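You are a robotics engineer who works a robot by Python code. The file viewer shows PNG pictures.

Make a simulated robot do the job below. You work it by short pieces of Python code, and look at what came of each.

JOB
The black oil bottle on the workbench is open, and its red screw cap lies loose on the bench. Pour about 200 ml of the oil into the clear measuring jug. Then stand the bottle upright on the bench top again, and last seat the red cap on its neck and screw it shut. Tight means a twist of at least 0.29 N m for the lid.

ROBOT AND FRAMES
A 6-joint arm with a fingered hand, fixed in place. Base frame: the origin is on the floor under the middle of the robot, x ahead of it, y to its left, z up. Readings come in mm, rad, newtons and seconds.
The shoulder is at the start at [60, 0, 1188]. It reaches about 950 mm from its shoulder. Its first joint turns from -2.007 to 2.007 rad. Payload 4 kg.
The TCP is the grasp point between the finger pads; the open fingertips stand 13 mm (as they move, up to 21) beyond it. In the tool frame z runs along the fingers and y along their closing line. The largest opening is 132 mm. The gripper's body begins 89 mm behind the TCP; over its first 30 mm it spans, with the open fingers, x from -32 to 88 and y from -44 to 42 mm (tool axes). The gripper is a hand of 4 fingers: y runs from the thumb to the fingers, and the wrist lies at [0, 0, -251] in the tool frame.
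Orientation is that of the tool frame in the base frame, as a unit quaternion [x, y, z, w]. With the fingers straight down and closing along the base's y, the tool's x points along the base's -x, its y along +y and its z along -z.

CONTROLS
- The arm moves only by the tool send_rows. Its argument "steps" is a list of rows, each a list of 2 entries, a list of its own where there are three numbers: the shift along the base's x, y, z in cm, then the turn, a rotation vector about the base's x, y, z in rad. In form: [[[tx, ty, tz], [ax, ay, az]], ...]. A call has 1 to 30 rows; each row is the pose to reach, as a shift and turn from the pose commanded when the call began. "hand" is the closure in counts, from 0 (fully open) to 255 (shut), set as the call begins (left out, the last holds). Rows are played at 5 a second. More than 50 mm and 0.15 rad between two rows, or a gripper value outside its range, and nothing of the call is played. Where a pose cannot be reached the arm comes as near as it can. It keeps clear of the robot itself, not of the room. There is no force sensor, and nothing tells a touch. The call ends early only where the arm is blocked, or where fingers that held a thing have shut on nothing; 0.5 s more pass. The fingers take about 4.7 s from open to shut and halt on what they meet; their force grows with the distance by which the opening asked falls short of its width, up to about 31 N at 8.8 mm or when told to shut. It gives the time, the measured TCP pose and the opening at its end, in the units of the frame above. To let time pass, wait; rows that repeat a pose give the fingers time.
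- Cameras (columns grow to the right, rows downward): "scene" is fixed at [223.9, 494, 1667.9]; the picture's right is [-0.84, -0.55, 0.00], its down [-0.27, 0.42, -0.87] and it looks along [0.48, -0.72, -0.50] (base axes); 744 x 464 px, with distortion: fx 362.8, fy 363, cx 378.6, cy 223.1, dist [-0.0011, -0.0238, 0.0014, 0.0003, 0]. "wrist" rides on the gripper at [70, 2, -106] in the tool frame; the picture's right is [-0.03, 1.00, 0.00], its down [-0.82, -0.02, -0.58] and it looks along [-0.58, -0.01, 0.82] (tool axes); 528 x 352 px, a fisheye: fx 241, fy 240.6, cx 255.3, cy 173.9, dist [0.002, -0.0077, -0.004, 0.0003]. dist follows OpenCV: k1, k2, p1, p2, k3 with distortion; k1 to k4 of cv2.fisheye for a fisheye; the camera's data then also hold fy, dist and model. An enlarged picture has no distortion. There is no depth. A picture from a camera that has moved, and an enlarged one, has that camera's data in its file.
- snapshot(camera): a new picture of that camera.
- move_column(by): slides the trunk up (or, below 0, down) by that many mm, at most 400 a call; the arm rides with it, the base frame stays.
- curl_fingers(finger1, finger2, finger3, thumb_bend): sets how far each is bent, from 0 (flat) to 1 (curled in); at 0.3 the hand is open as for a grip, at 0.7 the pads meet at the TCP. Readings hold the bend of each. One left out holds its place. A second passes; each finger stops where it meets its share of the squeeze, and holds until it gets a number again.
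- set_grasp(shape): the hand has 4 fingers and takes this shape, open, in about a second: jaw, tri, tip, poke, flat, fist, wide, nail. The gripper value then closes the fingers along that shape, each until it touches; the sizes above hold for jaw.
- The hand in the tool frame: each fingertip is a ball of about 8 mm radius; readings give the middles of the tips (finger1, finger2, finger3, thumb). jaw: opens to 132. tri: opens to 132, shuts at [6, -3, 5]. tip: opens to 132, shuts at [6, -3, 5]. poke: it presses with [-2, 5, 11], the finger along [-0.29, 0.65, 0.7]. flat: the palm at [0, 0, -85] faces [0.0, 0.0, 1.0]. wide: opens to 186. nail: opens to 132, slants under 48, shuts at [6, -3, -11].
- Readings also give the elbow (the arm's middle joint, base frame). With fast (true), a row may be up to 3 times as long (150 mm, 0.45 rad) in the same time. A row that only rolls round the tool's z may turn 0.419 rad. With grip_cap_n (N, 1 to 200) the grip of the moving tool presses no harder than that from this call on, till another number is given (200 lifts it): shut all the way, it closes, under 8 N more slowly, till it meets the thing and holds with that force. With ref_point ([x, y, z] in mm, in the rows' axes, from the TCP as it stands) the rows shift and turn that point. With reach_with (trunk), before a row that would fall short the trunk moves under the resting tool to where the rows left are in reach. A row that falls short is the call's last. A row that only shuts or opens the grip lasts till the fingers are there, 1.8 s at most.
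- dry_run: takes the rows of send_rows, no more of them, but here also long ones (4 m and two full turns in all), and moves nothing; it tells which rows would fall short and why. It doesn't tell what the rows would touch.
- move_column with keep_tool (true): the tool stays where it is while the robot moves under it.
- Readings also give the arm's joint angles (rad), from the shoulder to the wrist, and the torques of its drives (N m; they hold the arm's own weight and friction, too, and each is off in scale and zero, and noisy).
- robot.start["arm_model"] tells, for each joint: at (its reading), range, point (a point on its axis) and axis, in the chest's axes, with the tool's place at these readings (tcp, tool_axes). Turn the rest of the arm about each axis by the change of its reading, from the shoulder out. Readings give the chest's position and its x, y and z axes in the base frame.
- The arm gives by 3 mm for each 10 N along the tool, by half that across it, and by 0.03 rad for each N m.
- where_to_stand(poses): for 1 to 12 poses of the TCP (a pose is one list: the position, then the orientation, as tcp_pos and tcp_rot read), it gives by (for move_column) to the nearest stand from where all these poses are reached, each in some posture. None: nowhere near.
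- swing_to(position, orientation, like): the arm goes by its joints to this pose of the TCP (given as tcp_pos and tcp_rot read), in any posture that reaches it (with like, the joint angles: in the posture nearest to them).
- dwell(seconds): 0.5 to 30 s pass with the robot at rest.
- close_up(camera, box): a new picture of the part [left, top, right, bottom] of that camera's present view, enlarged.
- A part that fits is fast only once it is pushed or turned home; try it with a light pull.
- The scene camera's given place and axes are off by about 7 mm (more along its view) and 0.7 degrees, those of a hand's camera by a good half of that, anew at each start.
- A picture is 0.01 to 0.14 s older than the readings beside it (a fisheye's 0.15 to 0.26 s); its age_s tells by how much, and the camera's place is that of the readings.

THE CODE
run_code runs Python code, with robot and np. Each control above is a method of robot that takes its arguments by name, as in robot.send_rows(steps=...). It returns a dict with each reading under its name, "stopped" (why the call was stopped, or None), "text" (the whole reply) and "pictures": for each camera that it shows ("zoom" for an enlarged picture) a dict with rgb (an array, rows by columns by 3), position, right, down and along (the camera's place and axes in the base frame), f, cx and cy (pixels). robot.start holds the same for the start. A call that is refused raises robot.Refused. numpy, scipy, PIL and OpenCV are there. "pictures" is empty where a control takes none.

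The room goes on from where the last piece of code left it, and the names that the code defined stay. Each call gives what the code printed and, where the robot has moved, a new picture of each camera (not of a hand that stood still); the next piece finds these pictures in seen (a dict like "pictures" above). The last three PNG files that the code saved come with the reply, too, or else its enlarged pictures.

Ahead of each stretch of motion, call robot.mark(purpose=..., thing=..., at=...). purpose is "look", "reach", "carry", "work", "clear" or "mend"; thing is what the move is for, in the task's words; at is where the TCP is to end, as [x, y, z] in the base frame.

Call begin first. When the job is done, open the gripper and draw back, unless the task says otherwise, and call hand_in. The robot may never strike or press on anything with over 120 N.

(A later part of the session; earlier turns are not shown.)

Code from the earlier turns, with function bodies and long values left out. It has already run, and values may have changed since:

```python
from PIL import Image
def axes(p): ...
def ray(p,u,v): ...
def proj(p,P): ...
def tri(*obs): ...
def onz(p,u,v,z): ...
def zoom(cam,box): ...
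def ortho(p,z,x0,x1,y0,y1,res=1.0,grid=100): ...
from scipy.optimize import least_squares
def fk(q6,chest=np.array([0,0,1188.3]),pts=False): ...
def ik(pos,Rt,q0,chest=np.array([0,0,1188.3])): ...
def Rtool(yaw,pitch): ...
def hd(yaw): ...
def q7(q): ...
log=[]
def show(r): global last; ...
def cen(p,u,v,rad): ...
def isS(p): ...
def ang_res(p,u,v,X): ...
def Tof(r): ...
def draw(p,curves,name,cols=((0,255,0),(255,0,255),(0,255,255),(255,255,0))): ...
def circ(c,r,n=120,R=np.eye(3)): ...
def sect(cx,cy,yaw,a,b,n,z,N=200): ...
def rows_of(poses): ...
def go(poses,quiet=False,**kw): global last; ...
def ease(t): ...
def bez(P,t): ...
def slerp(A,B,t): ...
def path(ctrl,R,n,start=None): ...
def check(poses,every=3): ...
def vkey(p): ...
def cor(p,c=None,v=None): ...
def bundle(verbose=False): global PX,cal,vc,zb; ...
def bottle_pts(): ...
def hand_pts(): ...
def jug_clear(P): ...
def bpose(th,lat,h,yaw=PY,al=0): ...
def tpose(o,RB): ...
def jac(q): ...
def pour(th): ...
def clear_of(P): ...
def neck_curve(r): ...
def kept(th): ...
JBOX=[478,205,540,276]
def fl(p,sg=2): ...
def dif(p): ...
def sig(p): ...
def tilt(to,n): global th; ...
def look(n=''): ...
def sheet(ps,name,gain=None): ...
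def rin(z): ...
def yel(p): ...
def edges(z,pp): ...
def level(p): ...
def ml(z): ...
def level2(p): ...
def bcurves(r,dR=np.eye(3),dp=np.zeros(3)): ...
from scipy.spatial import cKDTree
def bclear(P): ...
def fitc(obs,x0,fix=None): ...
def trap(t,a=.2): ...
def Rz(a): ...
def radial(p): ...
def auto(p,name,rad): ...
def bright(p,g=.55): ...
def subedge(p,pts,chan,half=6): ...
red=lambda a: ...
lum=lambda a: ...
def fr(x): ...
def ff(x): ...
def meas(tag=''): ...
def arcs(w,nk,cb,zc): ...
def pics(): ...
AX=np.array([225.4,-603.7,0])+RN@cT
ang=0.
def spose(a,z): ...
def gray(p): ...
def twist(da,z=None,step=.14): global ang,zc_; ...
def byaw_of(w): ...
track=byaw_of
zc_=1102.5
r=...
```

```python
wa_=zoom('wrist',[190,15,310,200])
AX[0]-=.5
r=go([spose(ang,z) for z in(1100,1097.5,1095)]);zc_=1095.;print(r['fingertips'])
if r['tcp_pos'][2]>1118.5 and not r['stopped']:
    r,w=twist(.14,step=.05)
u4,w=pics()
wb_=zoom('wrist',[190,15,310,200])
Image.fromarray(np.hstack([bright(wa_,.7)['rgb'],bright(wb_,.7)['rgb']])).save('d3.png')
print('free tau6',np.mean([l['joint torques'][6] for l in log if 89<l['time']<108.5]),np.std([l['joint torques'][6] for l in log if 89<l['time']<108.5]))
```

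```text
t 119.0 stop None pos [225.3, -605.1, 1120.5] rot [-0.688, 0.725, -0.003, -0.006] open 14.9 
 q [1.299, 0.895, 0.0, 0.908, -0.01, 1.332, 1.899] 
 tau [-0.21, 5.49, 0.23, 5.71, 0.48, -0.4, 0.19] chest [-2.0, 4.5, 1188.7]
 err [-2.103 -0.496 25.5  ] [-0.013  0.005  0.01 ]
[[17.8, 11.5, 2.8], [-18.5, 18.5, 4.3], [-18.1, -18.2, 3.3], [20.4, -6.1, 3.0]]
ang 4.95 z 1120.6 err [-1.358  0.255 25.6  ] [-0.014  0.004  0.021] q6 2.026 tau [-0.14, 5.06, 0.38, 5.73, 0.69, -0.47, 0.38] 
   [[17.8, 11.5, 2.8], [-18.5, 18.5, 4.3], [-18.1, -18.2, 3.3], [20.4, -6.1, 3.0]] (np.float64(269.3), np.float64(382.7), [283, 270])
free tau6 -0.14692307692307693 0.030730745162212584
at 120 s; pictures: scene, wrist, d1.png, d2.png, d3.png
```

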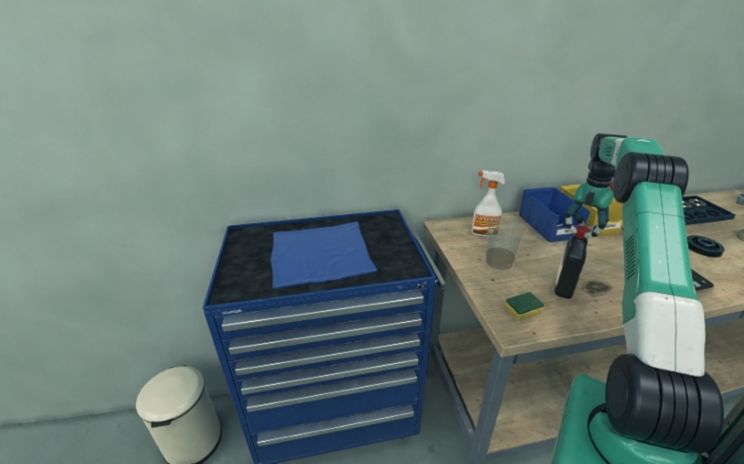

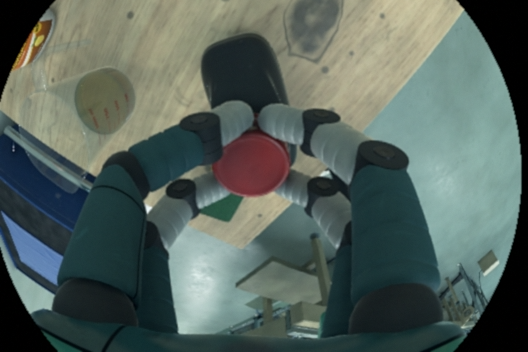

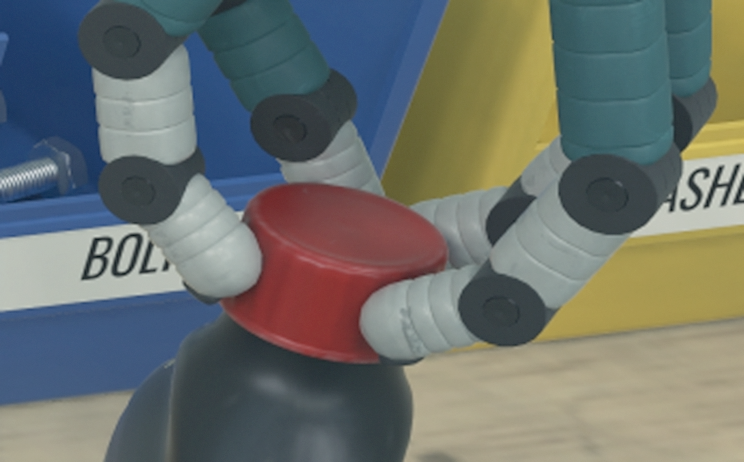

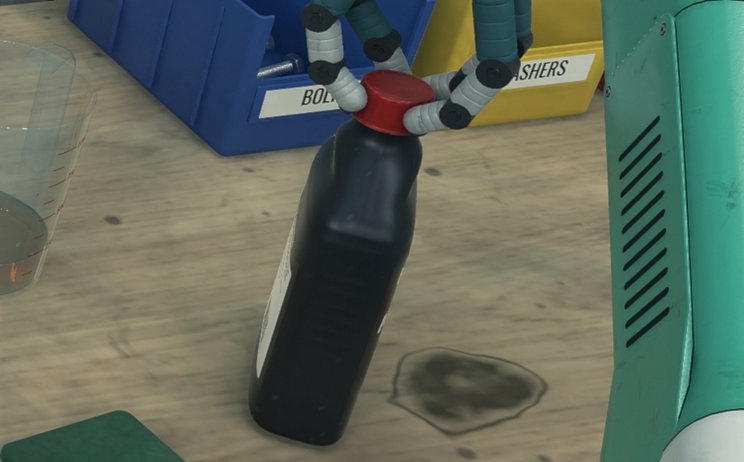

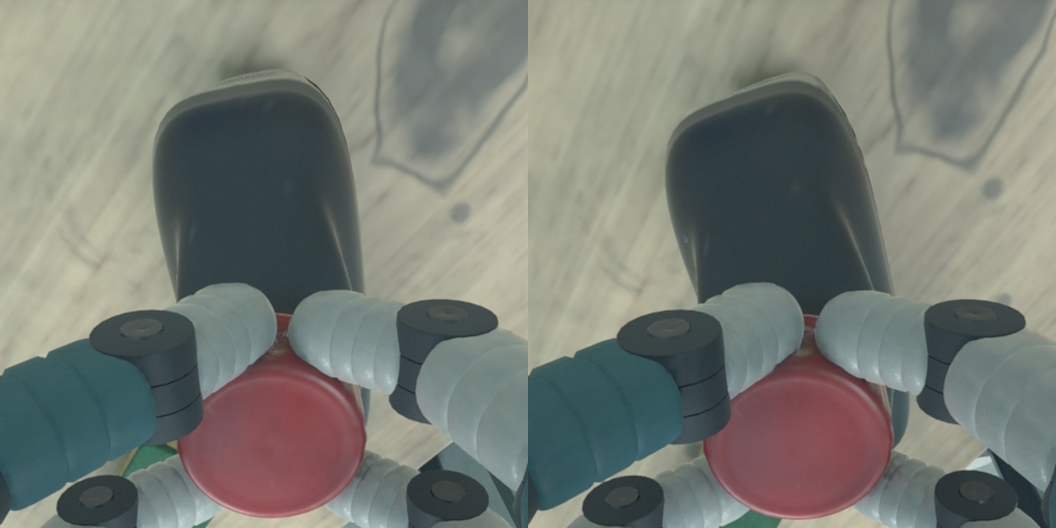

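```python
ang-=.02;AX[0]-=.8
robot.mark(purpose='work',thing='red screw cap, light pull',at=spose(ang,1125.)[0].tolist())
r=go([spose(ang,z) for z in(1101,1108,1115,1120,1123,1125)]);zc_=1125.;print(r['fingertips'])
u4,w=pics()
```

```text
t 121.6 stop None pos [225.2, -606.0, 1123.2] rot [-0.64, 0.768, 0.002, -0.002] open 14.5 
 q [1.302, 0.892, 0.0, 0.899, -0.005, 1.354, 2.023] 
 tau [0.18, -21.14, 0.45, -5.58, 0.12, -0.15, -0.15] chest [0.6, -0.8, 1187.7]
 err [-1.109 -1.263 -1.8  ] [0.001 0.006 0.001]
[[18.0, 12.0, 4.4], [-18.5, 18.5, 4.3], [-17.8, -18.3, 3.7], [20.0, -6.5, 2.5]]
at 122 s; pictures: scene, wrist, d1.png, d2.png
```

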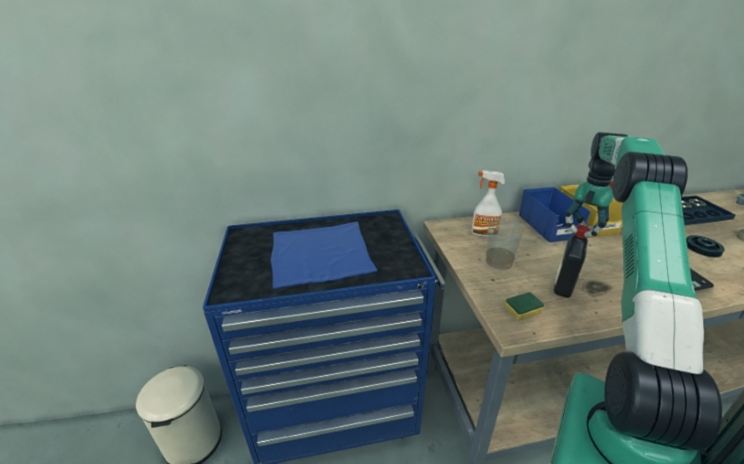

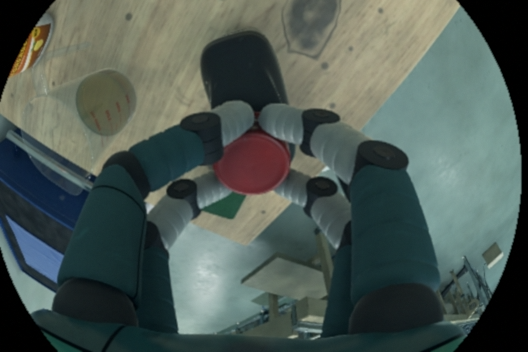

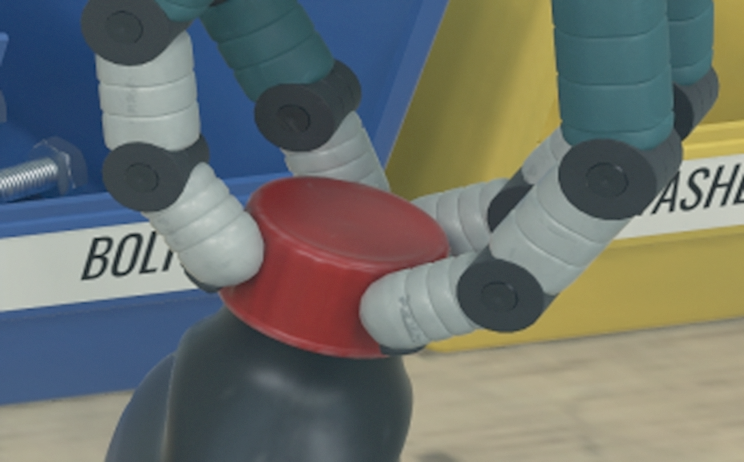

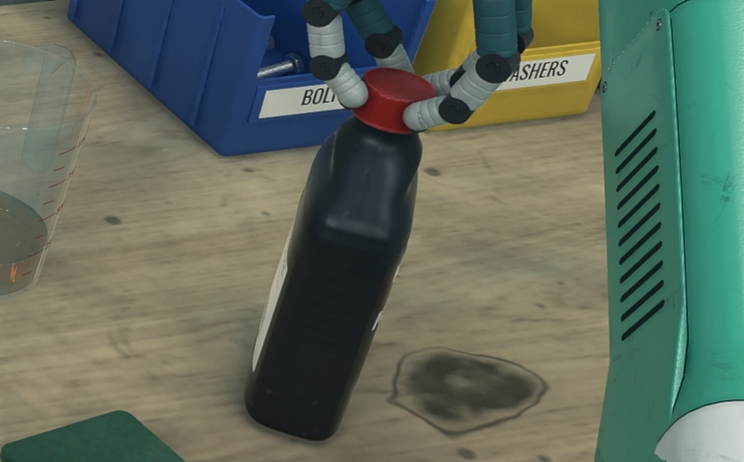

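```python
pq_,Rq=spose(ang,1121.5);end=pq_+[-25,95,130]
robot.mark(purpose='clear',thing='red screw cap',at=end.tolist())
r=go([(pq_+[0,0,1.5],Rq),(pq_,Rq)])
r=go([(pq_,Rq)],hand=130);print(r['fingertips'])
assert r['opening']>50
P=path([pq_+[0,0,90],end],Rq,12)
r=go(P,hand=0)
x1=zoom('scene',[548,212,608,302]);x2=zoom('scene',[420,150,744,370]);x3=zoom('scene',JBOX);print(level2(x3))
```

```text
t 122.4 stop None pos [225.6, -605.9, 1123.2] rot [-0.64, 0.769, 0.0, -0.003] open 14.6 
 q [1.3, 0.89, 0.0, 0.906, -0.005, 1.346, 2.023] 
 tau [-0.53, -16.56, 0.37, -3.24, 0.04, 0.07, -0.12] chest [-0.1, 0.4, 1186.7]
 err [-0.709 -1.163  1.7  ] [-0.004  0.005  0.   ]
t 123.7 stop None pos [226.5, -604.6, 1121.8] rot [-0.64, 0.769, 0.001, -0.002] open 65.2 
 q [1.3, 0.888, 0.0, 0.913, -0.003, 1.339, 2.023] 
 tau [0.03, -18.5, 0.27, -4.6, 0.02, -0.1, -0.13] chest [0.0, 0.2, 1186.5]
 err [0.191 0.137 0.3  ] [-0.001  0.004  0.   ]
[[18.8, 41.0, 4.7], [-18.7, 39.5, 4.9], [-17.8, -41.6, 4.8], [17.6, -41.4, 5.3]]
t 126.5 stop None pos [200.6, -509.6, 1251.5] rot [-0.64, 0.769, -0.001, -0.002] open 132.1 
 q [1.299, 0.52, 0.0, 1.189, -0.003, 1.429, 2.025] 
 tau [-0.41, -13.66, 0.44, -4.89, -0.02, 0.0, -0.15] chest [0.0, 0.2, 1186.5]
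 err [-0.709  0.137  0.   ] [-0.004  0.002  0.   ]
(937.25, 19.7, 198)
at 127 s; pictures: scene, wrist, 218_zoom.png, 219_zoom.png, 220_zoom.png
```

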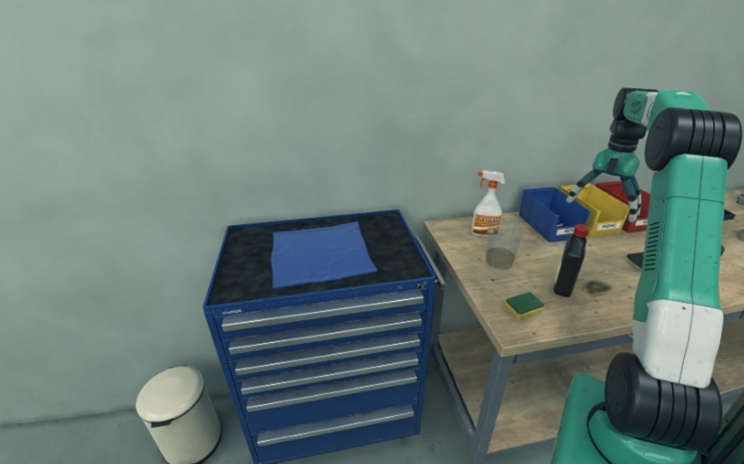

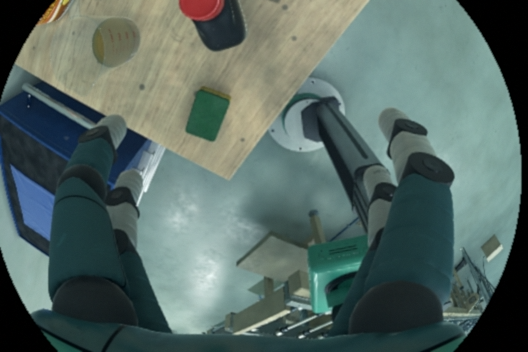

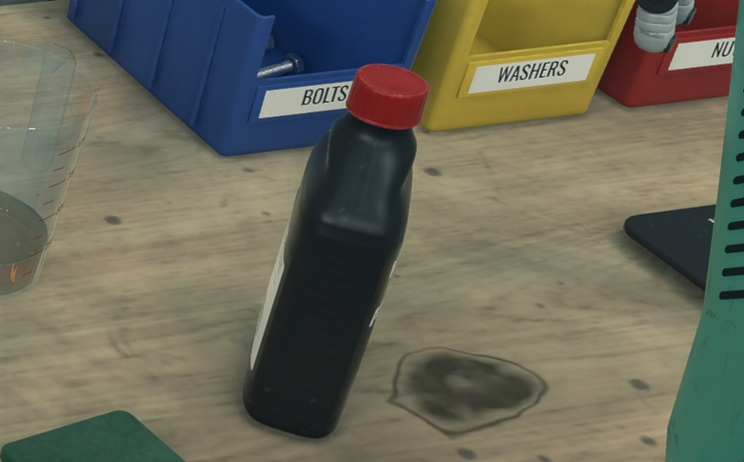

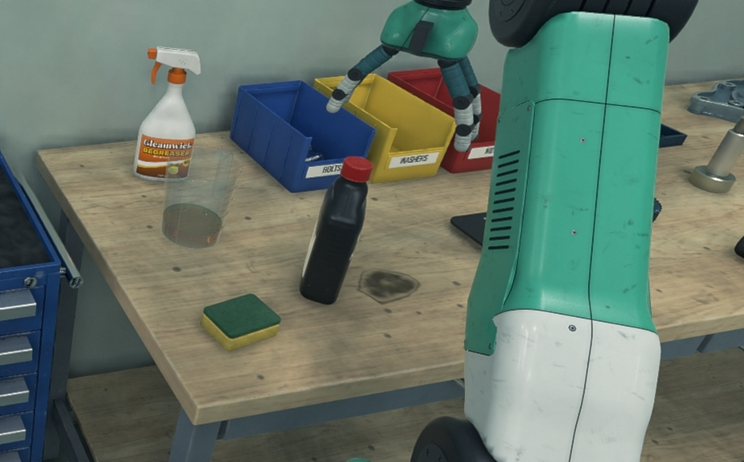

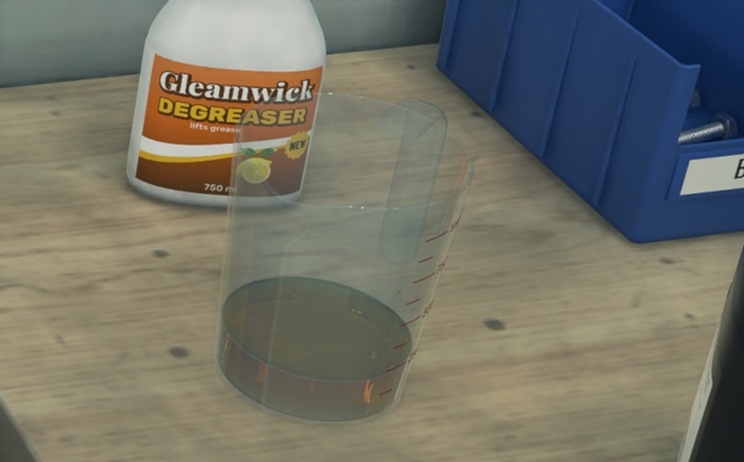

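```python
y1=zoom('scene',[548,212,608,302]);y2=zoom('wrist',[150,0,270,80])
print('still',np.abs(fl(y1)-fl(x1))[50:450,230:440].max())
ob=[(244,398),(250,413),(265,424),(290,433),(315,437),(330,432)]
def f(x): return cKDTree(proj(cor(y1),sect(x[0],x[1],x[2],59,29,4,zb+3,3000))).query(ob)[0].tolist()+[(x[2]+93)/3]
o=least_squares(f,[228,-606,-93],jac='3-point');print(o.x,o.fun)
c=o.x[:2]
draw(y1,[sect(*c,o.x[2],59,29,4,zb+3),circ([*c,1109.5],19.65,60),circ([*c,1129.5],18.7,60)],'d1.png');Image.fromarray(y2['rgb']).save('d2.png')
```

```text
still 1.066185
[ 222.374 -608.601  -93.229] [ 2.038  0.579  1.865  1.402  0.934  1.764 -0.076]
at 127 s; pictures: d1.png, d2.png
```

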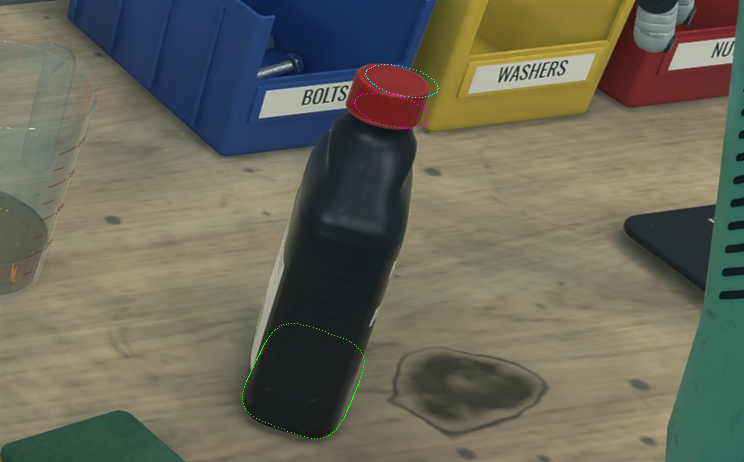

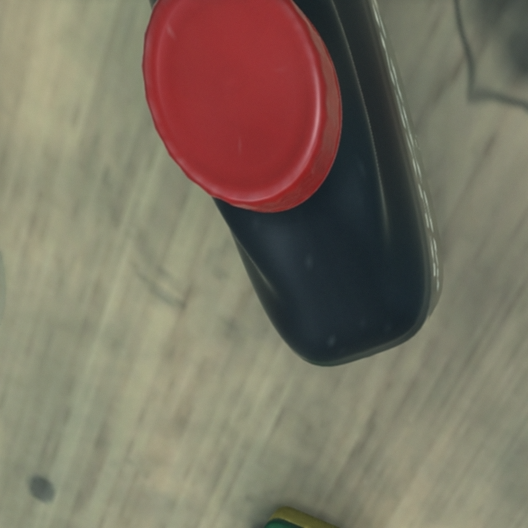

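Request:
hand_in()

```text
Handed in.
```

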